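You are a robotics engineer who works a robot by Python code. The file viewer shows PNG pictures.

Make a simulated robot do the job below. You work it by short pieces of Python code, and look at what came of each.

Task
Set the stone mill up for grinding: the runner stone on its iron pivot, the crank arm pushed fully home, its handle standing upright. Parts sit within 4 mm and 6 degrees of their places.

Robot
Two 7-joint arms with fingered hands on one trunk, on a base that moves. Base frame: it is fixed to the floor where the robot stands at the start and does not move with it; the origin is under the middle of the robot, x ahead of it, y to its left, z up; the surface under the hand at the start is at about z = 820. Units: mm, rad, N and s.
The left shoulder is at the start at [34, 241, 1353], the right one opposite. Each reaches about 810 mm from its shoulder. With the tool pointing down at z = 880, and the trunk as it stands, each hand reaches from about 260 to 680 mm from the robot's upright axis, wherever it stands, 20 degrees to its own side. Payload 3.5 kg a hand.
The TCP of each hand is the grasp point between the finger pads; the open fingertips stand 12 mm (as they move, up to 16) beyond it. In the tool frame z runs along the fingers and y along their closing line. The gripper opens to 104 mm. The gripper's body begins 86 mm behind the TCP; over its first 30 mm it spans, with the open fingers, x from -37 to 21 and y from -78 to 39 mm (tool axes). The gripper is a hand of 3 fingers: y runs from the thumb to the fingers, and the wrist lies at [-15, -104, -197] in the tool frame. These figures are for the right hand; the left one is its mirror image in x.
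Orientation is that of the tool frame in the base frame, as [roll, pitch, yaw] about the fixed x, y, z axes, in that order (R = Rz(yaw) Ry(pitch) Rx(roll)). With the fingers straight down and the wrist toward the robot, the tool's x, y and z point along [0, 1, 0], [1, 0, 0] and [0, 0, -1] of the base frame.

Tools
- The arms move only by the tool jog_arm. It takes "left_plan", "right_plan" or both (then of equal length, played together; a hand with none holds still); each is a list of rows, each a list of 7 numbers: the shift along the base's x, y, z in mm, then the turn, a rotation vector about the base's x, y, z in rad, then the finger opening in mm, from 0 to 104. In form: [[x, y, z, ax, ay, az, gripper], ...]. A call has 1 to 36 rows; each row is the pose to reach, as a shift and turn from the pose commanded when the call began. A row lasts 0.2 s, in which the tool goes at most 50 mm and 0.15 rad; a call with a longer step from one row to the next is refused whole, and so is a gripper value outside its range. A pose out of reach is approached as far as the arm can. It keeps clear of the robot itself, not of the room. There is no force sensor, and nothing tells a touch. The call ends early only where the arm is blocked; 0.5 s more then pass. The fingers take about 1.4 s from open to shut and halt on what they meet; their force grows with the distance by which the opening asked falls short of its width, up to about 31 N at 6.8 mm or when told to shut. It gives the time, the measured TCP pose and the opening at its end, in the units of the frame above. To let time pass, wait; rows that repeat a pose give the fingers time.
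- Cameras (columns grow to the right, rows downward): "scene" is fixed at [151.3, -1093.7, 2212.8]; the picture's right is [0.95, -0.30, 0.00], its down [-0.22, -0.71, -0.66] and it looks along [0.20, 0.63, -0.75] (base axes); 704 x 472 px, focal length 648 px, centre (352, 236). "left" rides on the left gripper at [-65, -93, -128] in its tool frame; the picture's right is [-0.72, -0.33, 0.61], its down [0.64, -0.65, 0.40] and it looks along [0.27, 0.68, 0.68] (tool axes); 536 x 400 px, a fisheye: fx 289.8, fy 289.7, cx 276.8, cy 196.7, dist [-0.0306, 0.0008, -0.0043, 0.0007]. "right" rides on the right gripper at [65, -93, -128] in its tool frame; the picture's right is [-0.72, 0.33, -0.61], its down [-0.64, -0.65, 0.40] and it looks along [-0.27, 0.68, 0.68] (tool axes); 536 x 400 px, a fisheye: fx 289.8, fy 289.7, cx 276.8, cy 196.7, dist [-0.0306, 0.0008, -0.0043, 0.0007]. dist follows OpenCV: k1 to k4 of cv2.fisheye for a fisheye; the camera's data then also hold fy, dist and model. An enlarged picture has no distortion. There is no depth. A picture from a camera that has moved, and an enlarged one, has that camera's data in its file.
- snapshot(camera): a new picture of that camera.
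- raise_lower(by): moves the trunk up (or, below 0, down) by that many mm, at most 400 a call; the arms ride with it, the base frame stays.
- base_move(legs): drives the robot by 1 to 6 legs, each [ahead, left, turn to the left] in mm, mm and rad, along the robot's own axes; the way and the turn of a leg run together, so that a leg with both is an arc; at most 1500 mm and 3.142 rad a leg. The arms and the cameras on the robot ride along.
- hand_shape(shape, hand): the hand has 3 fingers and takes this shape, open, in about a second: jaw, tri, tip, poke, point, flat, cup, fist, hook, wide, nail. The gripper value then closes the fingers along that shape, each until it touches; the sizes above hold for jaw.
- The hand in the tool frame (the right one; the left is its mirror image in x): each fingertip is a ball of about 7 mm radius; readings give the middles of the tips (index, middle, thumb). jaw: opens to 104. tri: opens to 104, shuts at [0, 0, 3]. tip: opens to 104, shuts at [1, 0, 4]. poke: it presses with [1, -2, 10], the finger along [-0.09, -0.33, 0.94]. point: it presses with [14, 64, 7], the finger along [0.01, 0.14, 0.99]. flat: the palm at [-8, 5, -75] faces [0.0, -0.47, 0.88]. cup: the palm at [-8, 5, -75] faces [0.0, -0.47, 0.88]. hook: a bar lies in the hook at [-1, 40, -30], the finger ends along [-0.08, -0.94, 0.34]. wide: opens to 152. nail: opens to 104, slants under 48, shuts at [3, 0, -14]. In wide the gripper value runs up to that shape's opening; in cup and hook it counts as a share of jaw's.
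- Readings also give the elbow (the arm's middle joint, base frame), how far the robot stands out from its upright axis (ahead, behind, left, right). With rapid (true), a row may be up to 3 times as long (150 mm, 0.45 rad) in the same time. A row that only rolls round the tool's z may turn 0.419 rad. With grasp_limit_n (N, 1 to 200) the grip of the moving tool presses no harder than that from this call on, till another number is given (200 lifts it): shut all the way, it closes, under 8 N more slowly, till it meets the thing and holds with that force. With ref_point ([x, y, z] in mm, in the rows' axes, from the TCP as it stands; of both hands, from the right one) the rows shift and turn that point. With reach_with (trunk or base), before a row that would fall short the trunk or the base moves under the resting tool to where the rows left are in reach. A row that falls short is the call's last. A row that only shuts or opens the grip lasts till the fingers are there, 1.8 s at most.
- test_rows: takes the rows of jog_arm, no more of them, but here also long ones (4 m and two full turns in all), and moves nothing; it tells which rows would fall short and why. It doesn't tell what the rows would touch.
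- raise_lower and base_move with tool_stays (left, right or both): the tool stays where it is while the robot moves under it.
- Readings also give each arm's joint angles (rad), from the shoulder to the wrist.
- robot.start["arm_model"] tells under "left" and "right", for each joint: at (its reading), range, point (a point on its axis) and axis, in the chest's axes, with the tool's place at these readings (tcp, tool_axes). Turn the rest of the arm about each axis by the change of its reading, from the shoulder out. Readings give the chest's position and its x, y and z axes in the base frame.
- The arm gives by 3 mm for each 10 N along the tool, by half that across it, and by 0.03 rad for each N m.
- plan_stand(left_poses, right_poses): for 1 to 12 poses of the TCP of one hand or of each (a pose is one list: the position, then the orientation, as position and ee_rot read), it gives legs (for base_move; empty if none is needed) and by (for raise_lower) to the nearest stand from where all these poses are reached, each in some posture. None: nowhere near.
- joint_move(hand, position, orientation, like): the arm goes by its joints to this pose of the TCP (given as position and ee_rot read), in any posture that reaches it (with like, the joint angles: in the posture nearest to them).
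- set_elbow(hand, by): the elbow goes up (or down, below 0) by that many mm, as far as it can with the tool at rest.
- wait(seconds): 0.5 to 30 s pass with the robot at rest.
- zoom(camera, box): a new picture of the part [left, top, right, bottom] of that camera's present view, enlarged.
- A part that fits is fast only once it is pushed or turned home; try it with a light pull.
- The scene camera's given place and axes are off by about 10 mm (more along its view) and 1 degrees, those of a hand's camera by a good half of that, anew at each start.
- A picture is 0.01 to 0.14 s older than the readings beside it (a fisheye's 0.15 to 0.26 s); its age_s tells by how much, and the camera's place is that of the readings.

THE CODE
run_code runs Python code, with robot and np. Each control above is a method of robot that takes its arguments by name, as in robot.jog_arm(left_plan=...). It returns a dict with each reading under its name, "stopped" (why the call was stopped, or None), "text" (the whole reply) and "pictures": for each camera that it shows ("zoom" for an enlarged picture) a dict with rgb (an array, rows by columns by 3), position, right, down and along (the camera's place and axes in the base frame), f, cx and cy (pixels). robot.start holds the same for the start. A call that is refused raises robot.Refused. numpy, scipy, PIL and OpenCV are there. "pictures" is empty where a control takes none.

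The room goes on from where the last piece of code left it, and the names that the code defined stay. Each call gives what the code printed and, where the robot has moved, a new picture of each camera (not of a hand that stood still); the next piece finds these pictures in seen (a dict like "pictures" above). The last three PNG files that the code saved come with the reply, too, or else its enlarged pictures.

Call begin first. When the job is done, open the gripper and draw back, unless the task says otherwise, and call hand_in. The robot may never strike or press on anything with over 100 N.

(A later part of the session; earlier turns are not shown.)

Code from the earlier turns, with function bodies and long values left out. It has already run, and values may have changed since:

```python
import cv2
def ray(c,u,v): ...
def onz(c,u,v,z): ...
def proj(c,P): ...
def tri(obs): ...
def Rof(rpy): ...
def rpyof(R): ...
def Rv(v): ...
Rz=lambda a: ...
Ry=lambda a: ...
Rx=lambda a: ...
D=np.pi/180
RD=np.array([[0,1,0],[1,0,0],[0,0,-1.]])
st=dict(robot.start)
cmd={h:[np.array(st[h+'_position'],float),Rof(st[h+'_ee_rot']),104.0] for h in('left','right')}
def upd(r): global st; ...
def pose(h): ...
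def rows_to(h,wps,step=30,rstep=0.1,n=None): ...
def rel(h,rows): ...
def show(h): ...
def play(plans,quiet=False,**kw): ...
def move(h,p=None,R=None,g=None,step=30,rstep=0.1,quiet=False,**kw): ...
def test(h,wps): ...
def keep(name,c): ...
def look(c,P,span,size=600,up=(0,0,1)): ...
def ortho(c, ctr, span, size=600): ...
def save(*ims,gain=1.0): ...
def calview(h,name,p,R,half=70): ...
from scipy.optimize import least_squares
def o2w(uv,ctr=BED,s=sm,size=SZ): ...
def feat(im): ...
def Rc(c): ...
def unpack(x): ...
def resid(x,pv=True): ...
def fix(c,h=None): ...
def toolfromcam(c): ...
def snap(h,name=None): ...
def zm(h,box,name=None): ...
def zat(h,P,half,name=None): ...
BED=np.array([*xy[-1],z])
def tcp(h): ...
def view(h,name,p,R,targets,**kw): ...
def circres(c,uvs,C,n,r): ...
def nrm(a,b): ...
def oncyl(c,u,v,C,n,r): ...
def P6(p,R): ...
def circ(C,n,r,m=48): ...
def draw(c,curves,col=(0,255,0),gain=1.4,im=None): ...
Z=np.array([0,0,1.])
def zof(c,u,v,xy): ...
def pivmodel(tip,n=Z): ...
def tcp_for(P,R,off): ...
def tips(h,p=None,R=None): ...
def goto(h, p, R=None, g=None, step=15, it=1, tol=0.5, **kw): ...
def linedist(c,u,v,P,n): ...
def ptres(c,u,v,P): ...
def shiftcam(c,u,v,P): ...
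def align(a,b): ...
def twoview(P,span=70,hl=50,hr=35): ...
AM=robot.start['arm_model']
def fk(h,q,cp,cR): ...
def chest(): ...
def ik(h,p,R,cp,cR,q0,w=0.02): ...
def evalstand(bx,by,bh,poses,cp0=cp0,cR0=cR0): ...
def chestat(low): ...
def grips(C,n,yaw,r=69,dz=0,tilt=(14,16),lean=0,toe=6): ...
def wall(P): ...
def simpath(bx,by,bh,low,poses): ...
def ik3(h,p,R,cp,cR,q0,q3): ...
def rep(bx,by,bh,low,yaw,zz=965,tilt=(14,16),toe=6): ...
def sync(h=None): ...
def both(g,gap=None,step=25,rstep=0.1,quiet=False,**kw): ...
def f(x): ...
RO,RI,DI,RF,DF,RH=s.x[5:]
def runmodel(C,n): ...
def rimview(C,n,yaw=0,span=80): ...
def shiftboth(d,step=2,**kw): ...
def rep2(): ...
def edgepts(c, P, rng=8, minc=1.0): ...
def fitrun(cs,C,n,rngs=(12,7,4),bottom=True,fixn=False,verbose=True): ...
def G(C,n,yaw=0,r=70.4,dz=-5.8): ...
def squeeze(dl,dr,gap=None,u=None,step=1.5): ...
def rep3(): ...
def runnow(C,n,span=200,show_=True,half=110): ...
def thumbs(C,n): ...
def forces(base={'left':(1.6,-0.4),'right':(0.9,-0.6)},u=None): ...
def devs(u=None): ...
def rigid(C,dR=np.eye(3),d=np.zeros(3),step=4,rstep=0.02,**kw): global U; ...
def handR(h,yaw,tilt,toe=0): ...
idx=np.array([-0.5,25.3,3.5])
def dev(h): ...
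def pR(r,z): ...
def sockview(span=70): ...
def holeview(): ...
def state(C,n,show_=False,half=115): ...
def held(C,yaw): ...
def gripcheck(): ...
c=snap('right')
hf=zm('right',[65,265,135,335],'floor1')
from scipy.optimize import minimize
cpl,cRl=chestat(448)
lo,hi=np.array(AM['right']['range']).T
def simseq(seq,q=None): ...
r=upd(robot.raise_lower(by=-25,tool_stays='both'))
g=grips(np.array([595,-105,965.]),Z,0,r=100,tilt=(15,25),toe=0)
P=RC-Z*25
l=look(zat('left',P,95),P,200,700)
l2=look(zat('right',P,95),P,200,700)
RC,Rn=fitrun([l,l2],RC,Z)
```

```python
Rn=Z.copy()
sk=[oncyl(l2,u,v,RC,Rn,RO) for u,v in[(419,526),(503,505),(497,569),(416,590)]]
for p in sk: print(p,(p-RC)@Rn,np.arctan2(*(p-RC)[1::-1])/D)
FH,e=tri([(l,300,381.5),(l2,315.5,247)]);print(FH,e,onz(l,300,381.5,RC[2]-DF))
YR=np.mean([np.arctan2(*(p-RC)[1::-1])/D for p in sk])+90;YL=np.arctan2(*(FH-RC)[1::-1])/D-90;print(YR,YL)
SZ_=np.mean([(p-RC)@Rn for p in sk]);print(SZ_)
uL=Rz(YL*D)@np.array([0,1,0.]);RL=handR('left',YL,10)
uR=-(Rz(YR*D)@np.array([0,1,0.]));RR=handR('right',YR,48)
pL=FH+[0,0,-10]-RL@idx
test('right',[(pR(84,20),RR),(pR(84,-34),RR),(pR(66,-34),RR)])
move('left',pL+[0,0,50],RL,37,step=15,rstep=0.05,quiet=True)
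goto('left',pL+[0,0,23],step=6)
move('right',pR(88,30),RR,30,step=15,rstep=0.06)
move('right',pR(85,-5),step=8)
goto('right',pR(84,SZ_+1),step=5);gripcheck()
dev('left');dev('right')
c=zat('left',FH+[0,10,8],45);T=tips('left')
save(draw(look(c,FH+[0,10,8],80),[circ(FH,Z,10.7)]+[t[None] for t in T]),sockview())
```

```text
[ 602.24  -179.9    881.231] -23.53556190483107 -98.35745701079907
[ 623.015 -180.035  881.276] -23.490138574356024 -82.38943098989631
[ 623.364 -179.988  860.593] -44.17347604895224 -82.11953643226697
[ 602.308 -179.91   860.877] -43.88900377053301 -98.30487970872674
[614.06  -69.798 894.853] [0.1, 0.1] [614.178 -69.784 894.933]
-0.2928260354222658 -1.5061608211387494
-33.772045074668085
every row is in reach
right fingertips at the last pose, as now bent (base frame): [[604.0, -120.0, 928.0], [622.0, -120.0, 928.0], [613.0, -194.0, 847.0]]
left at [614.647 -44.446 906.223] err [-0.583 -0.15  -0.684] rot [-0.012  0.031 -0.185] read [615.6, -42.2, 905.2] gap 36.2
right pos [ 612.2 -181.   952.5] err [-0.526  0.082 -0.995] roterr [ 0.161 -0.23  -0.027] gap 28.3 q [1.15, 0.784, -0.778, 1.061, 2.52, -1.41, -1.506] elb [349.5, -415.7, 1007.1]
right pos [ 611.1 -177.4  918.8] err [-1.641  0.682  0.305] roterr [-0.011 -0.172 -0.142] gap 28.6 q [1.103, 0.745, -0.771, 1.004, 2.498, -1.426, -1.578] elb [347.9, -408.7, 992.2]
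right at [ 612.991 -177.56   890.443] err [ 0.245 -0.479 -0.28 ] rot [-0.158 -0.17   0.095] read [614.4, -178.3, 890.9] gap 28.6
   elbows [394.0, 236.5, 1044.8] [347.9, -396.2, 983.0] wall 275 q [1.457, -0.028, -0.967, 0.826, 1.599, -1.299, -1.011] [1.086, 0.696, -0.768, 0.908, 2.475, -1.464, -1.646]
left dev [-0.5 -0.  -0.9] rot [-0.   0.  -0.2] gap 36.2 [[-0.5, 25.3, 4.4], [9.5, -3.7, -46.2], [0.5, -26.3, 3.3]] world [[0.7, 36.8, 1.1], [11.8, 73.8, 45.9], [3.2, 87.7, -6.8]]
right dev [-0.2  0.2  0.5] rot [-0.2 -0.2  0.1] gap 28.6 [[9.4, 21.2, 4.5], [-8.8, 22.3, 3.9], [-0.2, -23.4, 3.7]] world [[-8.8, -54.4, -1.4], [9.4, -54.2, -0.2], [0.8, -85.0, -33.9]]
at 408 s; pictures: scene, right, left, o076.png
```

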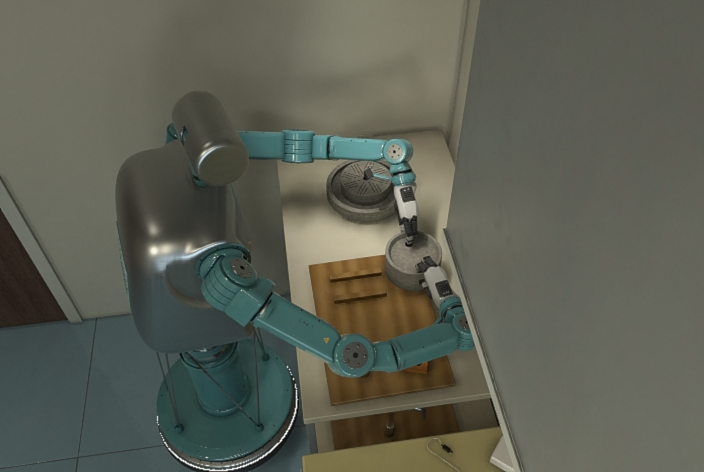

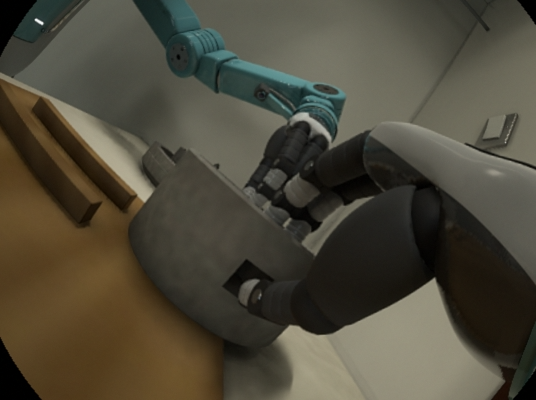

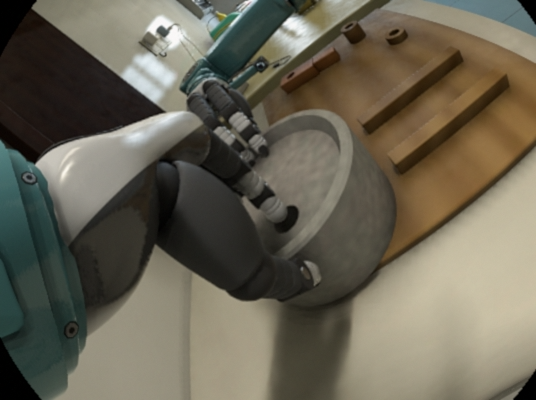

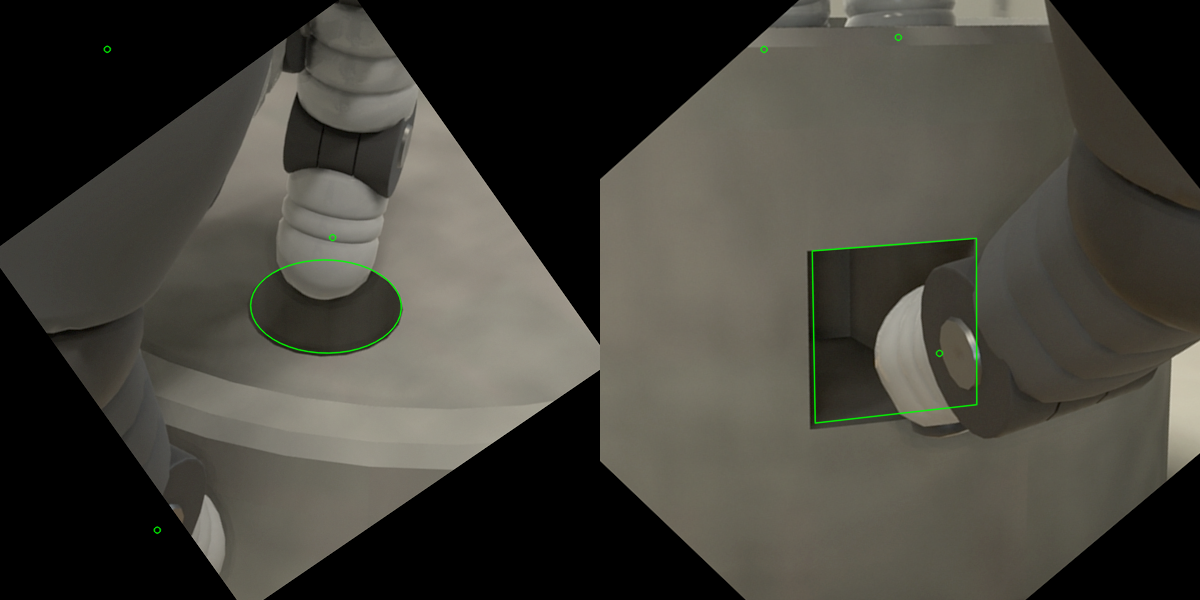

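```python
move('right',cmd['right'][0]+[-1.2,0,1.0],quiet=True)
move('right',cmd['right'][0]-uR*17,step=3,quiet=True);upd(robot.wait(seconds=0.5));dev('right')
move('right',cmd['right'][0]-uR*4.5-Z*0.5,step=1.5,quiet=True);upd(robot.wait(seconds=0.5));dev('right')
move('left',cmd['left'][0]+[0.3,0,-19],step=3,quiet=True)
move('left',cmd['left'][0]-uL*0.8,g=32,quiet=True)
move('left',cmd['left'][0]-Z*3.5,step=1.8,quiet=True);upd(robot.wait(seconds=0.5));dev('left')
move('left',g=0,quiet=True,grasp_limit_n=200);upd(robot.wait(seconds=1.2));dev('left');dev('right')
U=uL.copy()
save(holeview(),sockview())
shiftboth(Z*22,step=2);upd(robot.wait(seconds=1.0))
C1,n1=state(RC+Z*17,Z);C1,n1=state(C1,n1,True);gripcheck()
```

```text
right dev [-0.1 -0.1  0.1] rot [-0.  -0.1  0.1] gap 28.6 [[9.4, 21.2, 4.5], [-8.8, 22.3, 3.9], [-0.2, -23.4, 3.7]] world [[-9.8, -37.8, -0.8], [8.4, -37.6, 0.5], [-0.3, -68.3, -33.4]]
right dev [-0.1 -1.  -0.9] rot [-0.  -0.1 -0. ] gap 29.0 [[9.4, 21.2, 4.5], [-8.8, 22.3, 3.9], [-0.2, -23.4, 3.7]] world [[-9.7, -34.2, -2.3], [8.5, -34.0, -1.0], [-0.3, -64.7, -34.8]]
left dev [-0.9 -0.8  0.3] rot [-0.2  0.1 -0. ] gap 28.0 [[0.4, 22.2, 5.5], [9.2, -3.0, -46.1], [0.4, -24.1, 3.6]] world [[1.6, 38.0, -21.8], [11.4, 71.7, 24.5], [2.9, 83.9, -28.1]]
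left dev [-0.4 -0.5  0.2] rot [ 0.2 -0.1 -0.1] gap 17.0 [[0.9, 16.0, 3.5], [9.0, -3.2, -58.3], [-0.2, -20.0, 3.0]] world [[2.8, 44.7, -21.1], [11.7, 73.9, 36.5], [2.7, 80.3, -26.8]]
right dev [ 0.1 -0.8 -0.9] rot [-0. -0. -0.] gap 29.6 [[9.4, 21.2, 4.5], [-8.8, 22.3, 3.9], [0.1, -23.1, 3.0]] world [[-9.5, -33.9, -2.3], [8.7, -33.7, -1.1], [-0.4, -64.8, -34.2]]
runner [ 614.559 -104.983  922.403] [-0.016 -0.026  1.   ] tilt 1.77 N 355 med 0.19
  t 422.6 left dev [ 1.2 -1.1 -0.3] gap 15.0 thumbY -21.0 (r,z) idx 44.4,-19.0 th 79.1,-26.1 | right dev [ 0.4 -1.  -3.3] gap 30.3 thumbY -23.1 (r,z) idx 36.7,0.9 th 66.7,-30.5 | 
runner [ 614.512 -104.946  922.469] [-0.017 -0.027  0.999] tilt 1.85 N 355 med 0.22
  t 422.6 left dev [ 1.2 -1.1 -0.3] gap 15.0 thumbY -21.0 (r,z) idx 44.3,-19.1 th 79.0,-26.2 | right dev [ 0.4 -1.  -3.3] gap 30.3 thumbY -23.1 (r,z) idx 36.8,0.9 th 66.8,-30.5 | 
   elbows [393.8, 234.0, 1052.1] [351.2, -402.6, 988.7] wall 277 q [1.48, -0.026, -1.011, 0.817, 1.637, -1.283, -1.009] [1.089, 0.716, -0.782, 1.026, 2.491, -1.377, -1.583]
at 423 s; pictures: scene, right, left, o077.png, o078.png
```

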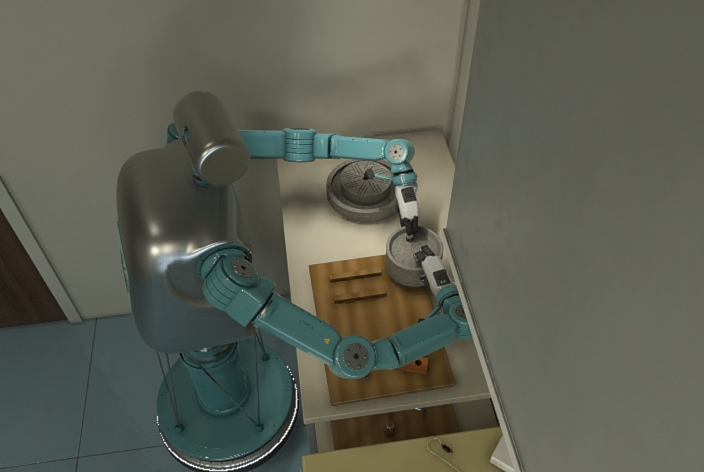

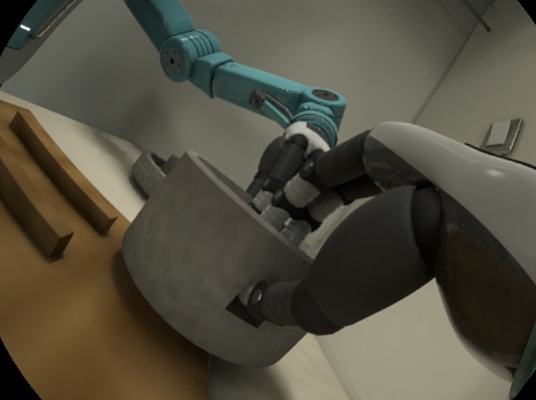

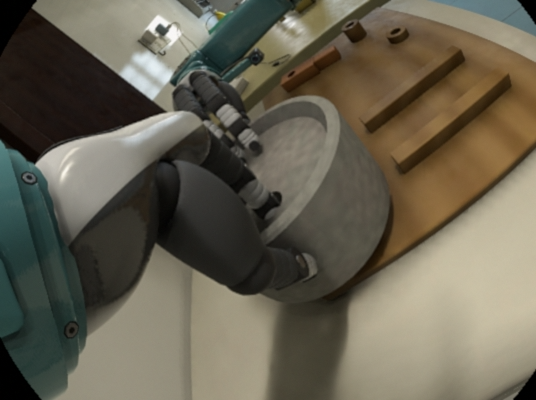

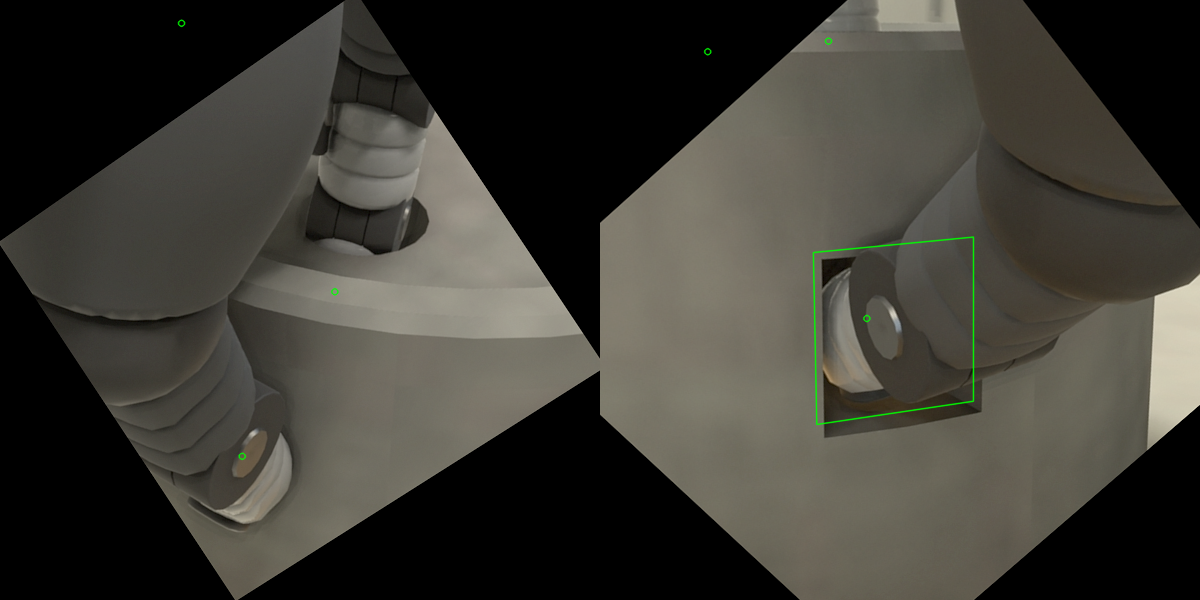

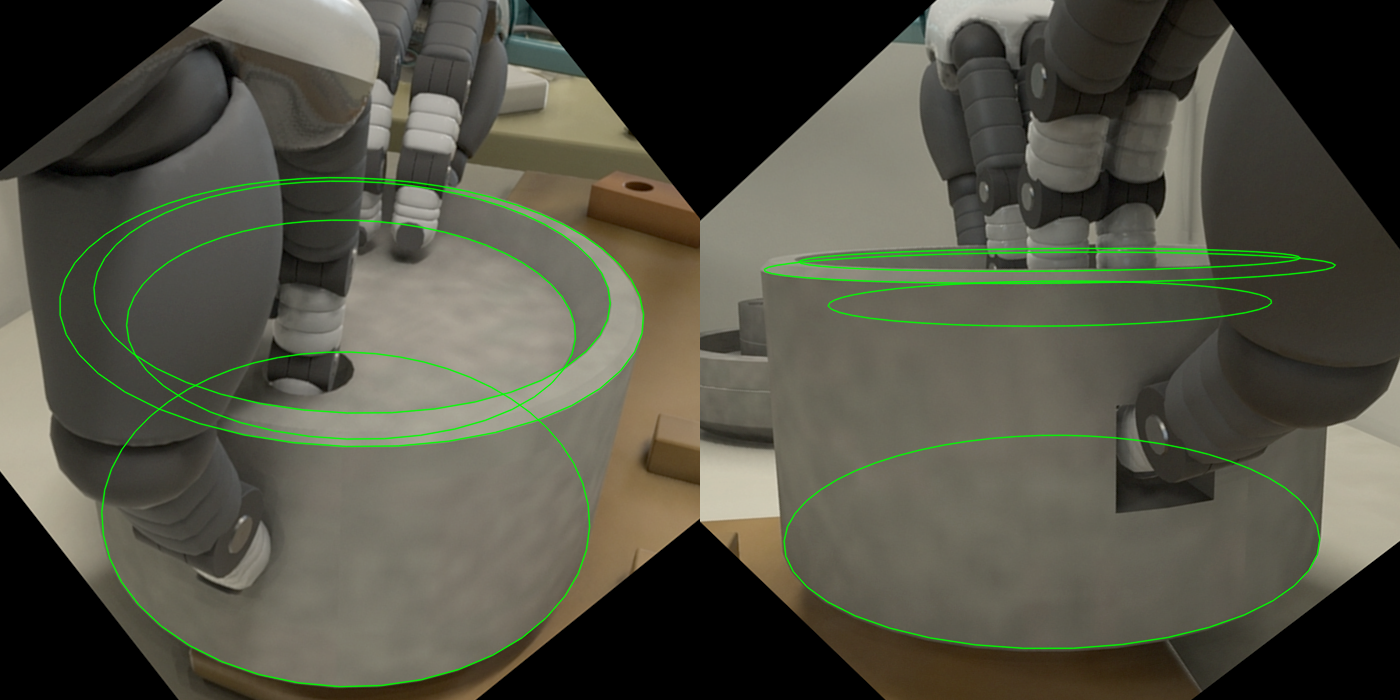

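```python
move('right',cmd['right'][0]+Z*3.5-uR*1.5,step=1.8,quiet=True)
r=upd(robot.set_elbow(hand='left',by=-25));gripcheck()
C1=C1+[0,0,1.7];yawnow=0
GR={h:(cmd[h][0]-C1,cmd[h][1].copy()) for h in cmd}
def carry(Ct,dyaw=0,step=9):
    global C1,n1,yawnow
    r=rigid(C1,Rz(dyaw*D),np.array(Ct,float)-C1,step=step,rstep=0.02);yawnow+=dyaw
    if r['stopped']: raise RuntimeError('stopped')
    if 'out of reach' in r['text']: print(r['text'])
    upd(robot.wait(seconds=0.5));C1,n1=state(np.array(Ct,float),n1);gripcheck()
for h in cmd:
    test(h,[held([595,-60,997],2)[h],held([585,100,997],8)[h],held([582,212,997],11)[h],held([582,212,960],11)[h]])
n1=nrm(-0.016,-0.005)
carry([605,-80,960],1,step=6)
carry([595,-30,997],2,step=7)
carry([588,60,997],4)
```

```text
elbows [391.0, 216.9, 1030.5] [346.9, -400.3, 987.9] wall 294 q [1.389, -0.099, -0.728, 0.82, 1.358, -1.41, -1.018] [1.091, 0.719, -0.78, 1.038, 2.489, -1.37, -1.571]
every row is in reach
left fingertips at the last pose, as now bent (base frame): [[574.0, 256.0, 940.0], [578.0, 286.0, 998.0], [568.0, 291.0, 935.0]]
right hand would fall short: row 2, 3, 4 (row 2: the arm would meet the other arm; short by 21.0 mm and 0.017 rad; the last pose is in reach with the trunk moved by -150.0 mm; with reach_with the robot looks for a place from which the rows are in reach)
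right fingertips at the last pose, as now bent (base frame): [[578.0, 178.0, 966.0], [595.0, 181.0, 966.0], [591.0, 148.0, 932.0]]
runner [604.312 -77.238 960.142] [-0.024 -0.015  1.   ] tilt 1.62 N 306 med 0.25
  t 427.0 left dev [ 0.2 -0.5 -0.8] gap 14.5 thumbY -21.0 (r,z) idx 42.3,-20.8 th 77.1,-27.5 | right dev [ 1.3 -2.  -4.4] gap 29.6 thumbY -22.7 (r,z) idx 38.5,1.2 th 68.3,-30.5 | 
   elbows [394.2, 259.2, 1040.0] [344.7, -408.3, 997.3] wall 252 q [1.428, 0.044, -0.838, 1.023, 1.497, -1.408, -0.873] [1.122, 0.749, -0.799, 1.189, 2.498, -1.283, -1.466]
runner [594.331 -31.154 995.519] [-0.023  0.002  1.   ] tilt 1.34 N 338 med 0.23
  t 429.7 left dev [ 0.1 -0.2 -1.2] gap 14.5 thumbY -20.4 (r,z) idx 44.1,-19.0 th 78.3,-25.2 | right dev [ 1.3 -0.1 -4.4] gap 30.3 thumbY -22.7 (r,z) idx 35.5,1.9 th 64.7,-30.3 | 
   elbows [386.0, 303.7, 1041.3] [360.8, -395.4, 998.2] wall 210 q [1.436, 0.188, -0.798, 1.213, 1.546, -1.478, -0.761] [1.178, 0.703, -0.808, 1.307, 2.45, -1.19, -1.335]
runner [587.093  59.654 998.867] [-0.038  0.006  0.999] tilt 2.23 N 328 med 0.27
  t 432.8 left dev [-0.3 -1.  -0.1] gap 14.4 thumbY -20.4 (r,z) idx 43.7,-19.5 th 78.0,-25.6 | right dev [ 0.2 -0.9 -4.4] gap 30.3 thumbY -23.5 (r,z) idx 36.0,-0.1 th 65.3,-33.4 | 
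   elbows [363.9, 367.1, 1028.4] [391.3, -342.4, 1003.2] wall 151 q [1.356, 0.408, -0.705, 1.381, 1.6, -1.539, -0.747] [1.255, 0.511, -0.913, 1.251, 2.4, -1.107, -1.314]
at 433 s; pictures: scene, right, left, 1292_zoom.png, 1298_zoom.png, 1300_zoom.png
```

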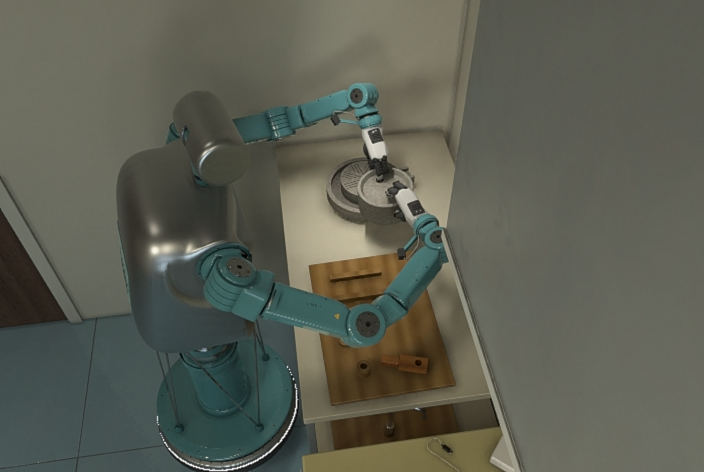

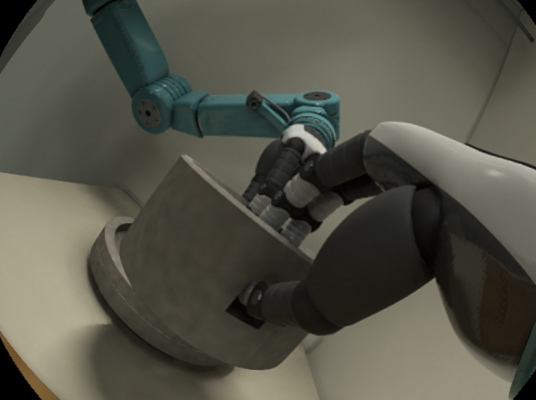

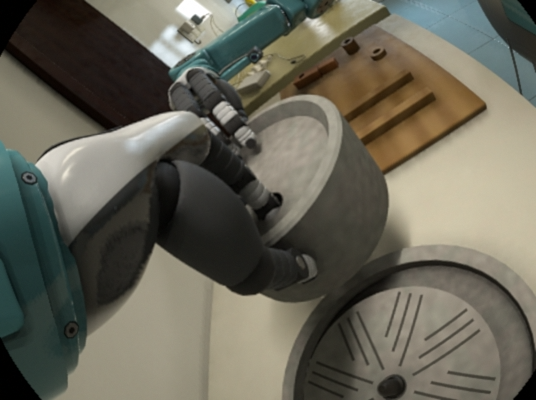

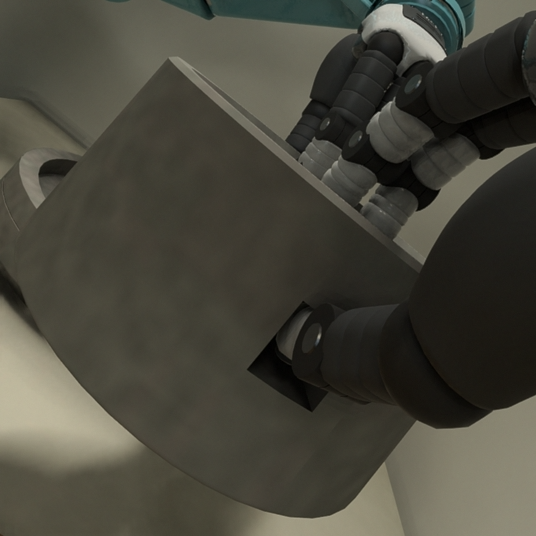

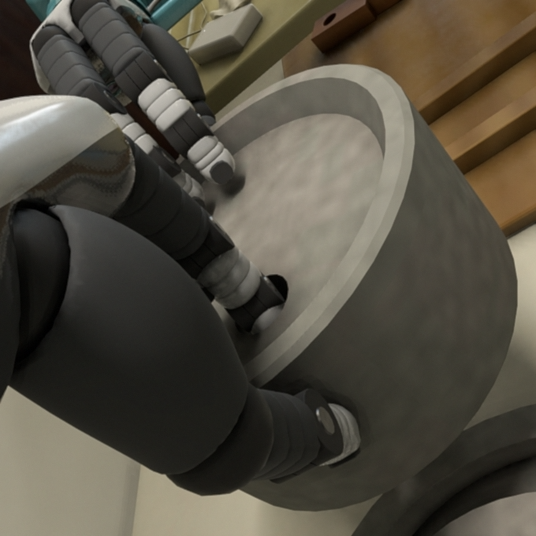

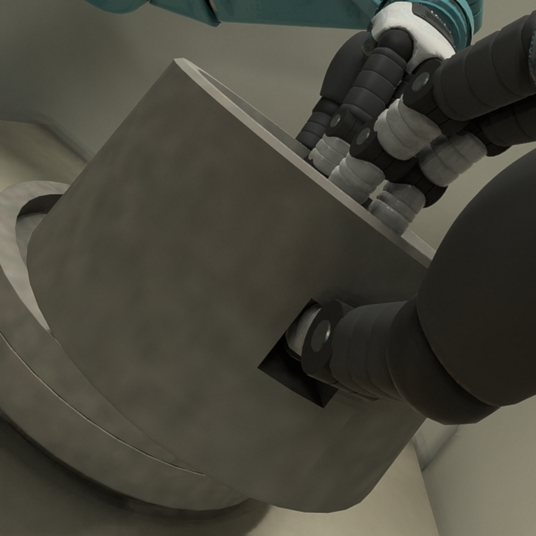

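```python
def test2(gs):
    args={h+'_plan':rel(h,[(g[h][0],g[h][1],cmd[h][2]) for g in gs]) for h in cmd}
    print(robot.test_rows(**args)['text'])
def ahead(Ct,dy): return {h:(np.array(Ct,float)+Rz(dy*D)@(cmd[h][0]-C1),Rz(dy*D)@cmd[h][1]) for h in cmd}
for dy in(4,7): test2([ahead([584,140,997],dy/2),ahead([582,212,997],dy),ahead([582,212,958],dy)])
c=zat('left',BED,75)
im=ortho(c,BED,200,600)
for r_ in(10,74.9): cv2.circle(im,(300,300),int(round(r_*3)),(0,255,0),1,cv2.LINE_AA)
l=look(c,BED+[0,0,8],60)
save(im,draw(l,[circ(BED,Z,10),circ(BED+[0,0,20.6],Z,2.4)]))
```

```text
every row is in reach
left fingertips at the last pose, as now bent (base frame): [[576.0, 255.0, 938.0], [581.0, 284.0, 997.0], [571.0, 290.0, 932.0]]
right fingertips at the last pose, as now bent (base frame): [[580.0, 177.0, 963.0], [598.0, 180.0, 963.0], [595.0, 148.0, 931.0]]
every row is in reach
left fingertips at the last pose, as now bent (base frame): [[574.0, 255.0, 938.0], [577.0, 284.0, 997.0], [566.0, 289.0, 932.0]]
right fingertips at the last pose, as now bent (base frame): [[582.0, 177.0, 963.0], [600.0, 181.0, 963.0], [598.0, 149.0, 931.0]]
at 433 s; pictures: scene, o079.png
```

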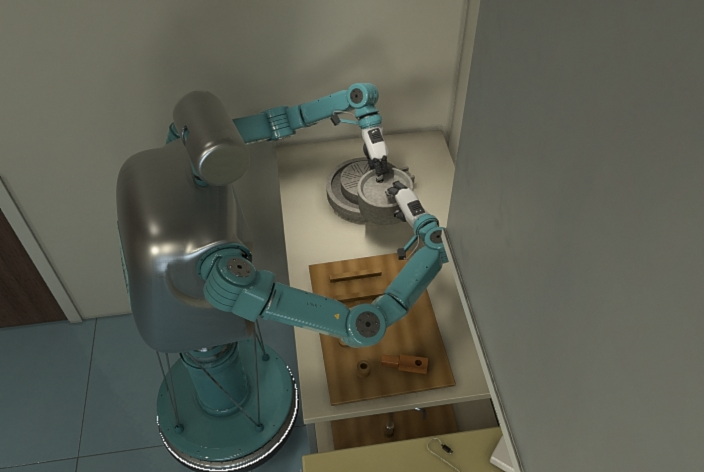

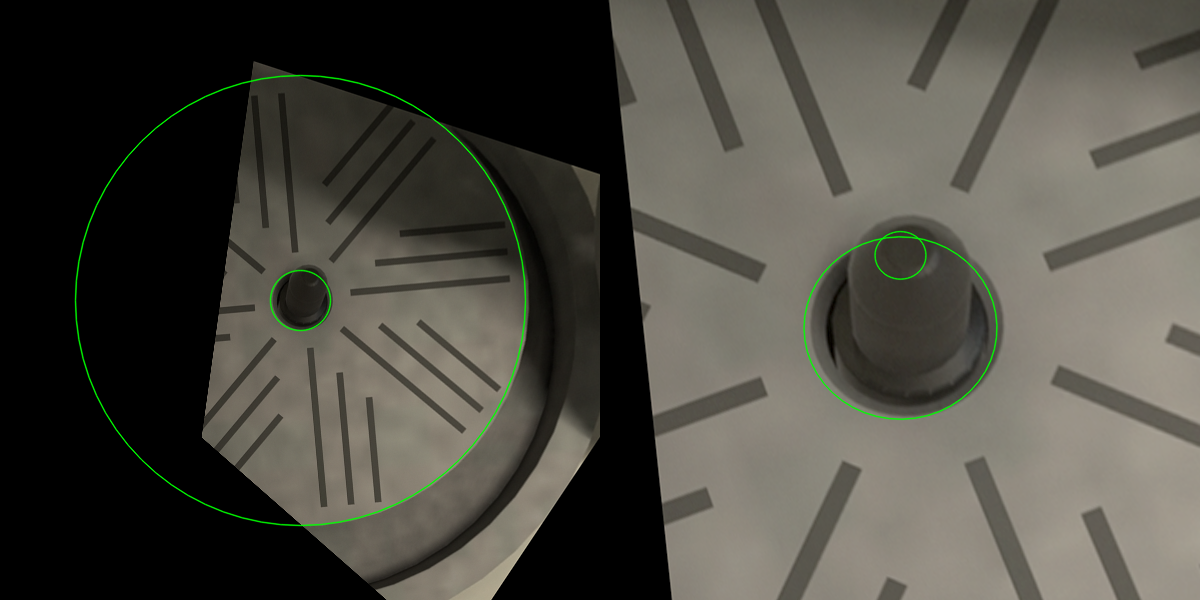

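```python
rigid(C1-[0,0,25],Rv(Rz(yawnow*D)@np.array([0,1.5*D,0])));n1=nrm(-0.005,0)
C1=C1+[0.6,0,-1]
carry([584,140,997],3)
carry([583,185,997],2,step=7)
if wall(st['left_elbow'])>85: carry([582.3,212,997],1,step=6)
C1,n1=state(C1,n1,True)
```

```text
runner [585.294 142.099 996.387] [-0.01   0.008  1.   ] tilt 0.74 N 349 med 0.28
  t 436.3 left dev [ 0.6  0.2 -0.1] gap 14.4 thumbY -20.9 (r,z) idx 43.0,-18.1 th 77.8,-23.9 | right dev [ 2.6  0.3 -5.6] gap 29.8 thumbY -23.5 (r,z) idx 36.9,0.3 th 66.4,-32.9 | 
   elbows [339.8, 413.4, 1028.0] [412.1, -277.1, 1011.1] wall 110 q [1.321, 0.571, -0.641, 1.391, 1.679, -1.6, -0.803] [1.332, 0.286, -0.974, 1.065, 2.367, -1.096, -1.323]
runner [582.268 184.143 997.651] [-0.018 -0.004  1.   ] tilt 1.03 N 360 med 0.18
  t 438.6 left dev [-1.1 -0.6 -0.2] gap 14.4 thumbY -20.9 (r,z) idx 43.0,-19.1 th 77.7,-25.5 | right dev [ 1.5 -0.2 -3.5] gap 30.5 thumbY -23.5 (r,z) idx 36.5,2.1 th 66.4,-30.9 | 
   elbows [321.2, 435.2, 1029.9] [420.9, -232.6, 1016.3] wall 92 q [1.295, 0.653, -0.592, 1.388, 1.71, -1.628, -0.843] [1.368, 0.148, -0.976, 0.923, 2.337, -1.114, -1.347]
runner [582.842 210.115 996.672] [-0.023 -0.008  1.   ] tilt 1.4 N 373 med 0.3
  t 440.7 left dev [ 0.8 -0.1  0.3] gap 14.4 thumbY -20.9 (r,z) idx 45.0,-18.5 th 79.7,-24.9 | right dev [ 1.8 -1.  -4.5] gap 30.4 thumbY -23.5 (r,z) idx 35.4,1.6 th 65.3,-31.4 | 
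   elbows [316.1, 441.3, 1032.3] [423.7, -197.3, 1027.0] wall 86 q [1.288, 0.695, -0.569, 1.358, 1.723, -1.651, -0.888] [1.403, 0.035, -0.967, 0.768, 2.327, -1.154, -1.395]
runner [582.849 210.073 996.654] [-0.023 -0.008  1.   ] tilt 1.38 N 368 med 0.28
  t 440.7 left dev [ 0.8 -0.1  0.3] gap 14.4 thumbY -20.9 (r,z) idx 45.1,-18.4 th 79.8,-24.9 | right dev [ 1.8 -1.  -4.5] gap 30.4 thumbY -23.5 (r,z) idx 35.3,1.6 th 65.3,-31.4 |
at 441 s; pictures: scene, right, left, o080.png
```

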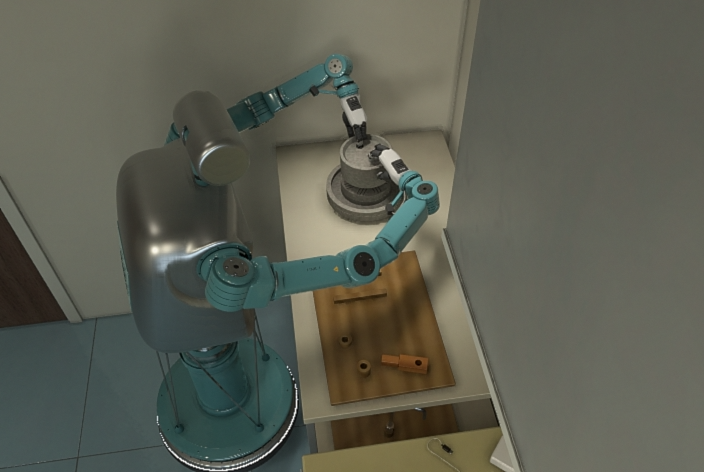

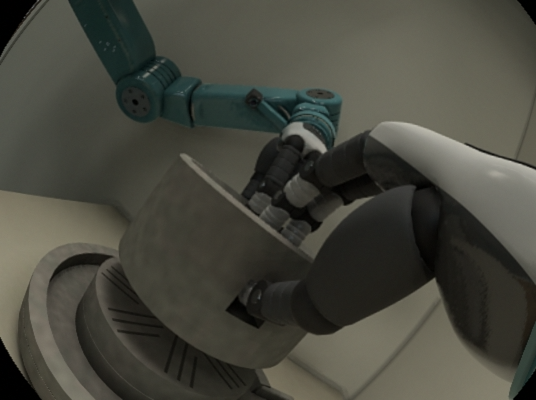

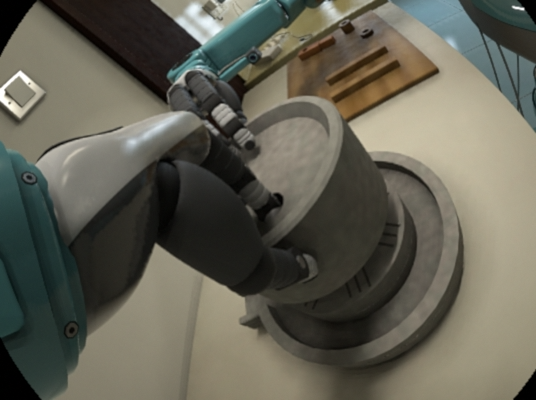

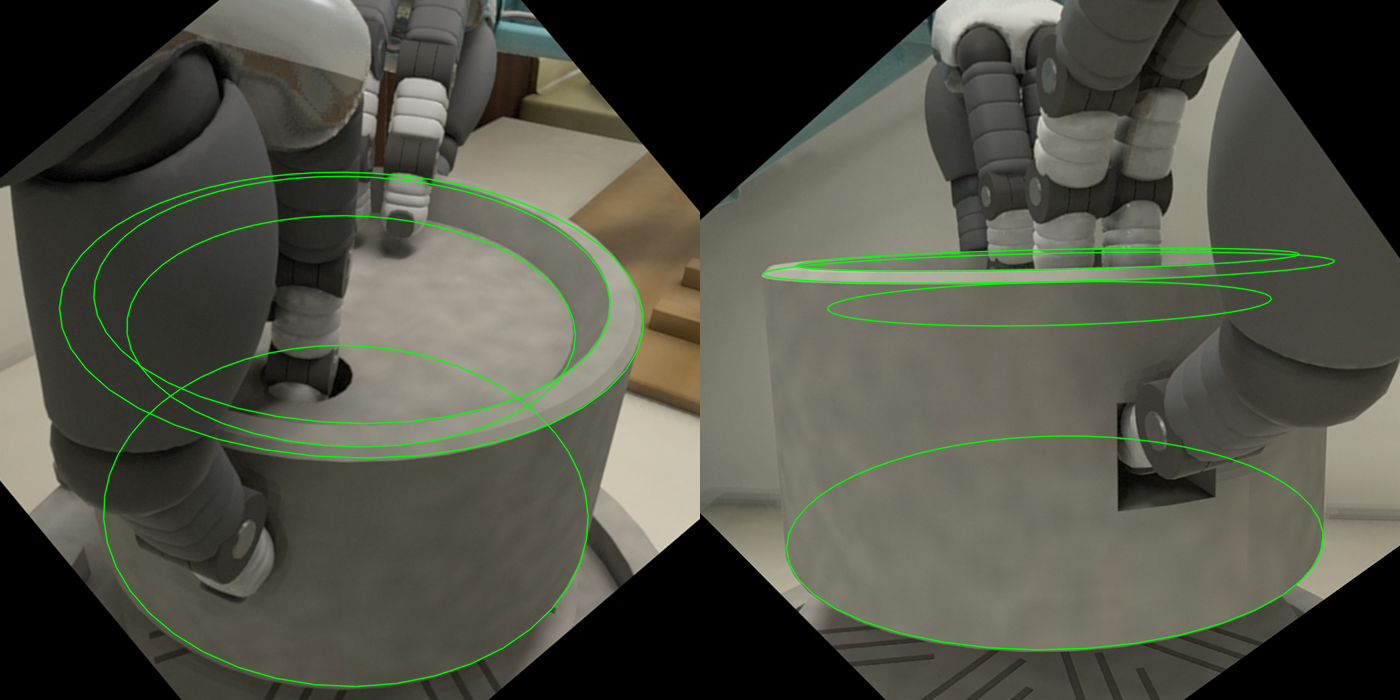

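```python
def bedoff(c):
    # xy offset of the bed's top edge as this camera sees it
    P=circ(BED,Z,75.0,120);a=c['position']-BED;a[2]=0;a/=np.linalg.norm(a);Q=[]
    for p,uv in zip(P,edgepts(c,P,7,1.5)):
        if uv is not None and (p-BED)@a/75>0.35: Q.append(onz(c,*uv,BED[2])[:2])
    Q=np.array(Q);s=least_squares(lambda x:np.linalg.norm(Q-x,axis=1)-75.0,BED[:2],loss='cauchy',f_scale=0.3)
    return s.x-BED[:2],len(Q)
def relcheck(C,n,show_=True):
    P=np.array([*BED[:2],(C[2]+BED[2])/2-8]);ls=[look(zat(h,P,135),P,230,760) for h in('left','right')]
    offs=[]
    for i,c in enumerate(ls):
        o,N=bedoff(c);c['position']=c['position']-np.r_[o,0];offs.append((np.round(o,1),N))
    C,n=fitrun(ls,C,n);B=C-n*RH
    for c in ls:
        Cc,_=fitrun([c],C,n,rngs=(5,4),fixn=True,verbose=False);print('  single',np.round(Cc-n*RH-BED,1))
    print('bed offs',offs,'bottom centre - bed',np.round(B-BED,1))
    if show_: save(*[draw(c,runmodel(C,n)+[circ(BED,Z,75)]) for c in ls])
    return C,n
B=C1-n1*RH
rigid(B,align(n1,Z),np.r_[BED[:2]-B[:2],-7],step=3)
upd(robot.wait(seconds=0.6))
C1,n1=relcheck(np.r_[BED[:2],C1[2]-7],Z);gripcheck()
```

```text
runner [582.293 214.299 988.881] [-0.003  0.     1.   ] tilt 0.19 N 366 med 0.23
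  single [ 0.1  3.  26.5]
  single [ 0.5  1.9 25.4]
bed offs [(array([0.4, 0.3]), 35), (array([ 1.9, -2.1]), 32)] bottom centre - bed [ 0.3  2.2 25.4]
   elbows [316.1, 439.2, 1027.3] [420.6, -192.9, 1029.3] wall 89 q [1.278, 0.691, -0.569, 1.332, 1.728, -1.656, -0.901] [1.403, 0.014, -0.965, 0.723, 2.328, -1.171, -1.4]
at 442 s; pictures: scene, right, left, o081.png
```

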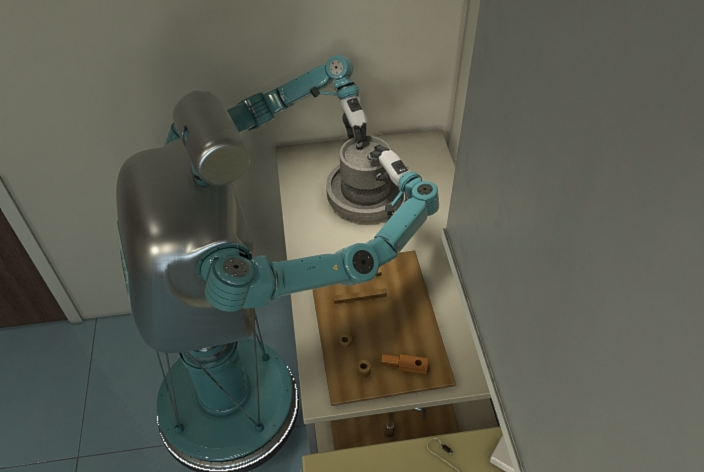

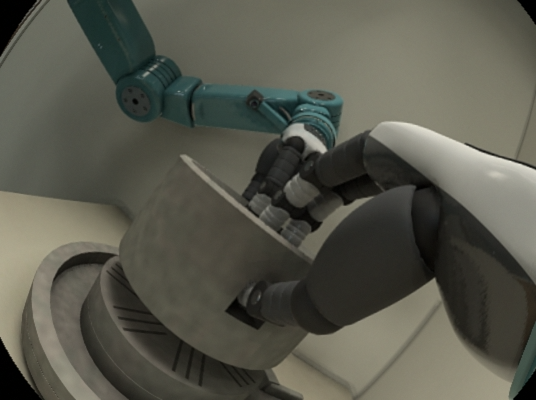

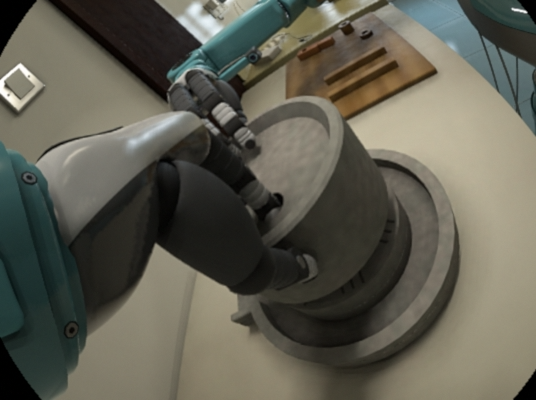

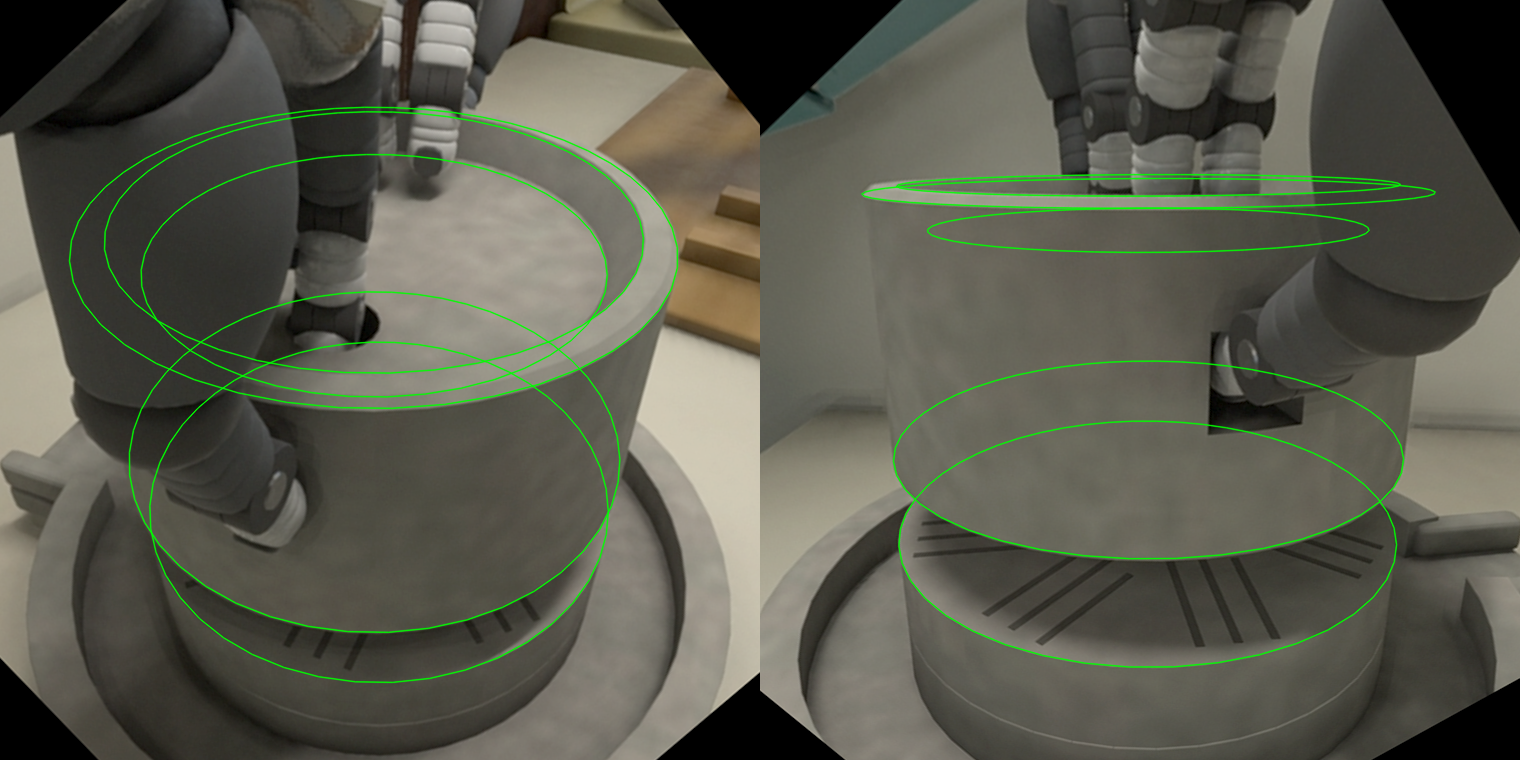

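```python
rigid(C1,d=np.array([-0.3,-1.8,-2]),step=2)
rigid(C1,d=np.array([0,0,-10.]),step=2);upd(robot.wait(seconds=0.6))
dev('left');dev('right')
C1,n1=relcheck(np.r_[BED[:2],C1[2]-12],Z);gripcheck()
```

```text
left dev [ 1.1 -0.5  0.5] rot [ 0.2 -0.2 -0.1] gap 14.4 [[-0.2, 14.4, 3.8], [8.7, -1.9, -59.6], [0.5, -20.9, 4.1]] world [[-39.0, 360.2, 54.8], [-32.9, 389.1, 113.9], [-45.5, 394.3, 48.3]]
right dev [ 2.9 -0.3 -3.9] rot [0.3 0.2 0. ] gap 29.7 [[9.4, 21.2, 4.5], [-8.8, 22.3, 3.9], [0.0, -22.6, 2.2]] world [[-29.8, 281.4, 75.2], [-12.0, 285.7, 75.5], [-15.4, 253.0, 43.6]]
runner [581.974 211.178 978.014] [-0.008  0.     1.   ] tilt 0.44 N 365 med 0.22
  single [ 0.1  0.9 16. ]
  single [ 0.6 -1.4 14.6]
bed offs [(array([1.1, 0.5]), 44), (array([1.2, 0.5]), 45)] bottom centre - bed [ 0.3 -1.  14.6]
   elbows [313.7, 440.5, 1021.4] [420.1, -193.2, 1020.1] wall 88 q [1.253, 0.689, -0.571, 1.34, 1.721, -1.639, -0.911] [1.381, 0.014, -0.958, 0.714, 2.321, -1.178, -1.424]
at 445 s; pictures: scene, right, left, o082.png
```

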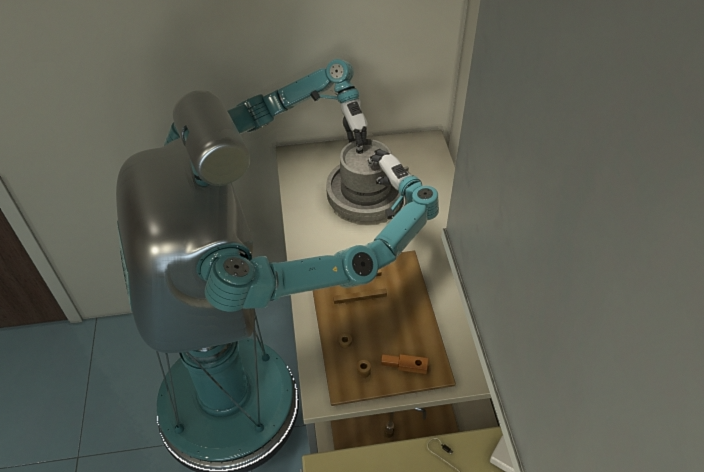

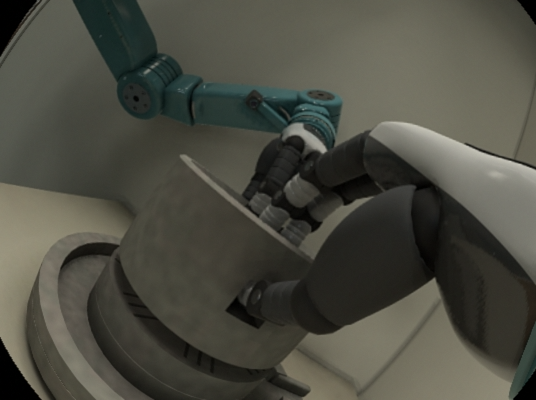

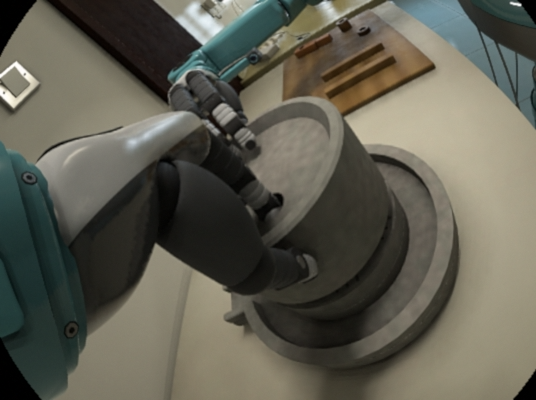

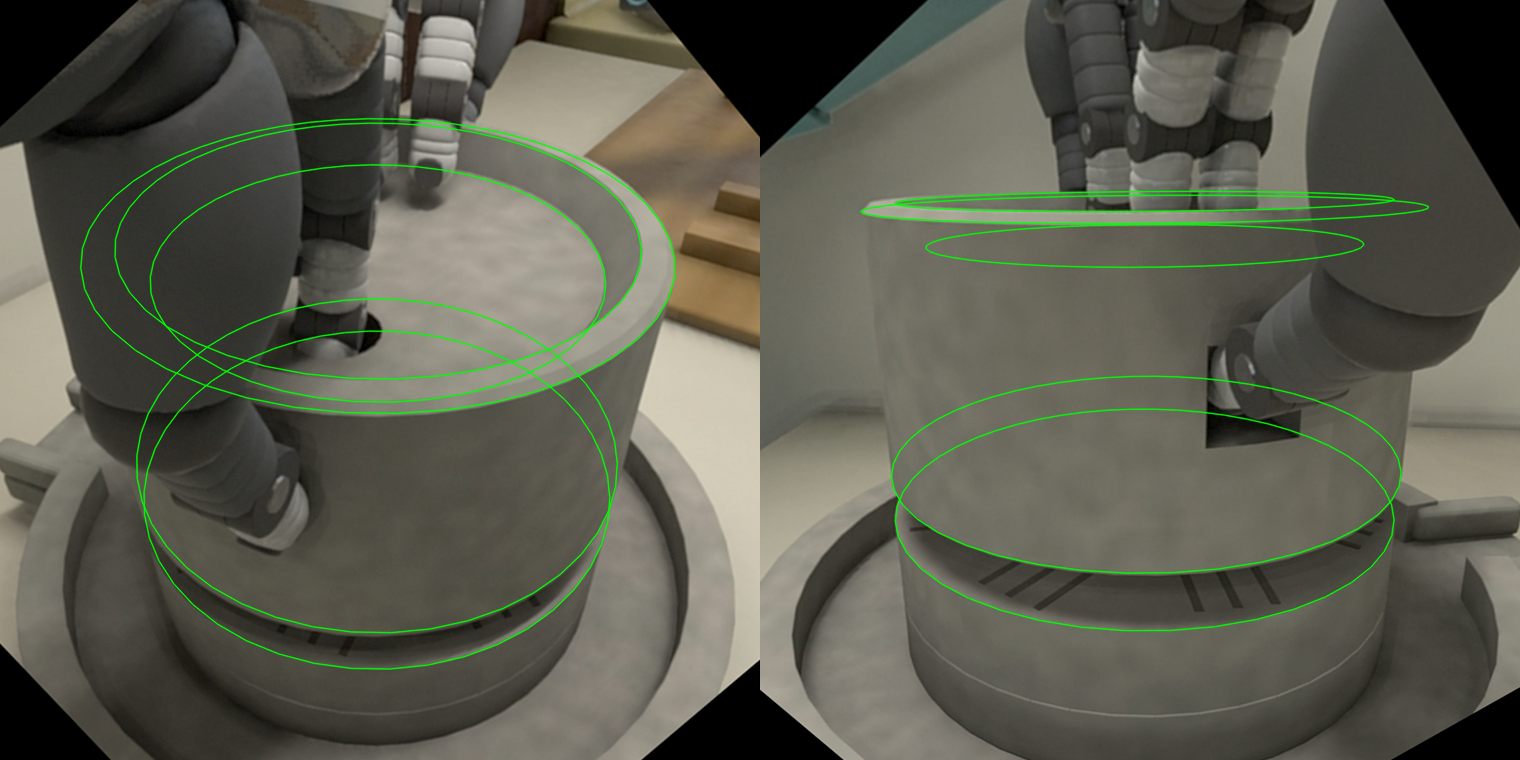

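```python
def dz():
    return [round(float(((tcp(h)[0]+pose(h)[0])/2-cmd[h][0])[2]),1) for h in('left','right')]
print(dz())
for s_ in(6,5,4,3,3):
    rigid(C1,d=np.array([0,0.1,-s_]),step=1.5);upd(robot.wait(seconds=0.5));d=dz();print(s_,d)
    if d[0]>3.5: break
C1,n1=relcheck(np.r_[BED[:2],BED[2]+RH+0.5],Z);gripcheck()
```

```text
[0.5, -3.9]
6 [0.6, -3.7]
5 [-0.4, -5.4]
4 [2.5, -2.9]
3 [5.5, -1.9]
runner [581.768 211.122 965.202] [-0.006  0.004  1.   ] tilt 0.39 N 349 med 0.26
  single [-0.2  0.6  3.1]
  single [ 1.3 -3.4  1.8]
bed offs [(array([ 0.9, -0.6]), 46), (array([ 0.2, -2.3]), 45)] bottom centre - bed [-0.1 -1.3  1.8]
   elbows [309.3, 444.2, 1018.1] [419.2, -186.6, 1016.3] wall 85 q [1.227, 0.698, -0.583, 1.34, 1.723, -1.611, -0.939] [1.365, -0.005, -0.949, 0.668, 2.314, -1.196, -1.466]
at 451 s; pictures: scene, right, left, o083.png
```

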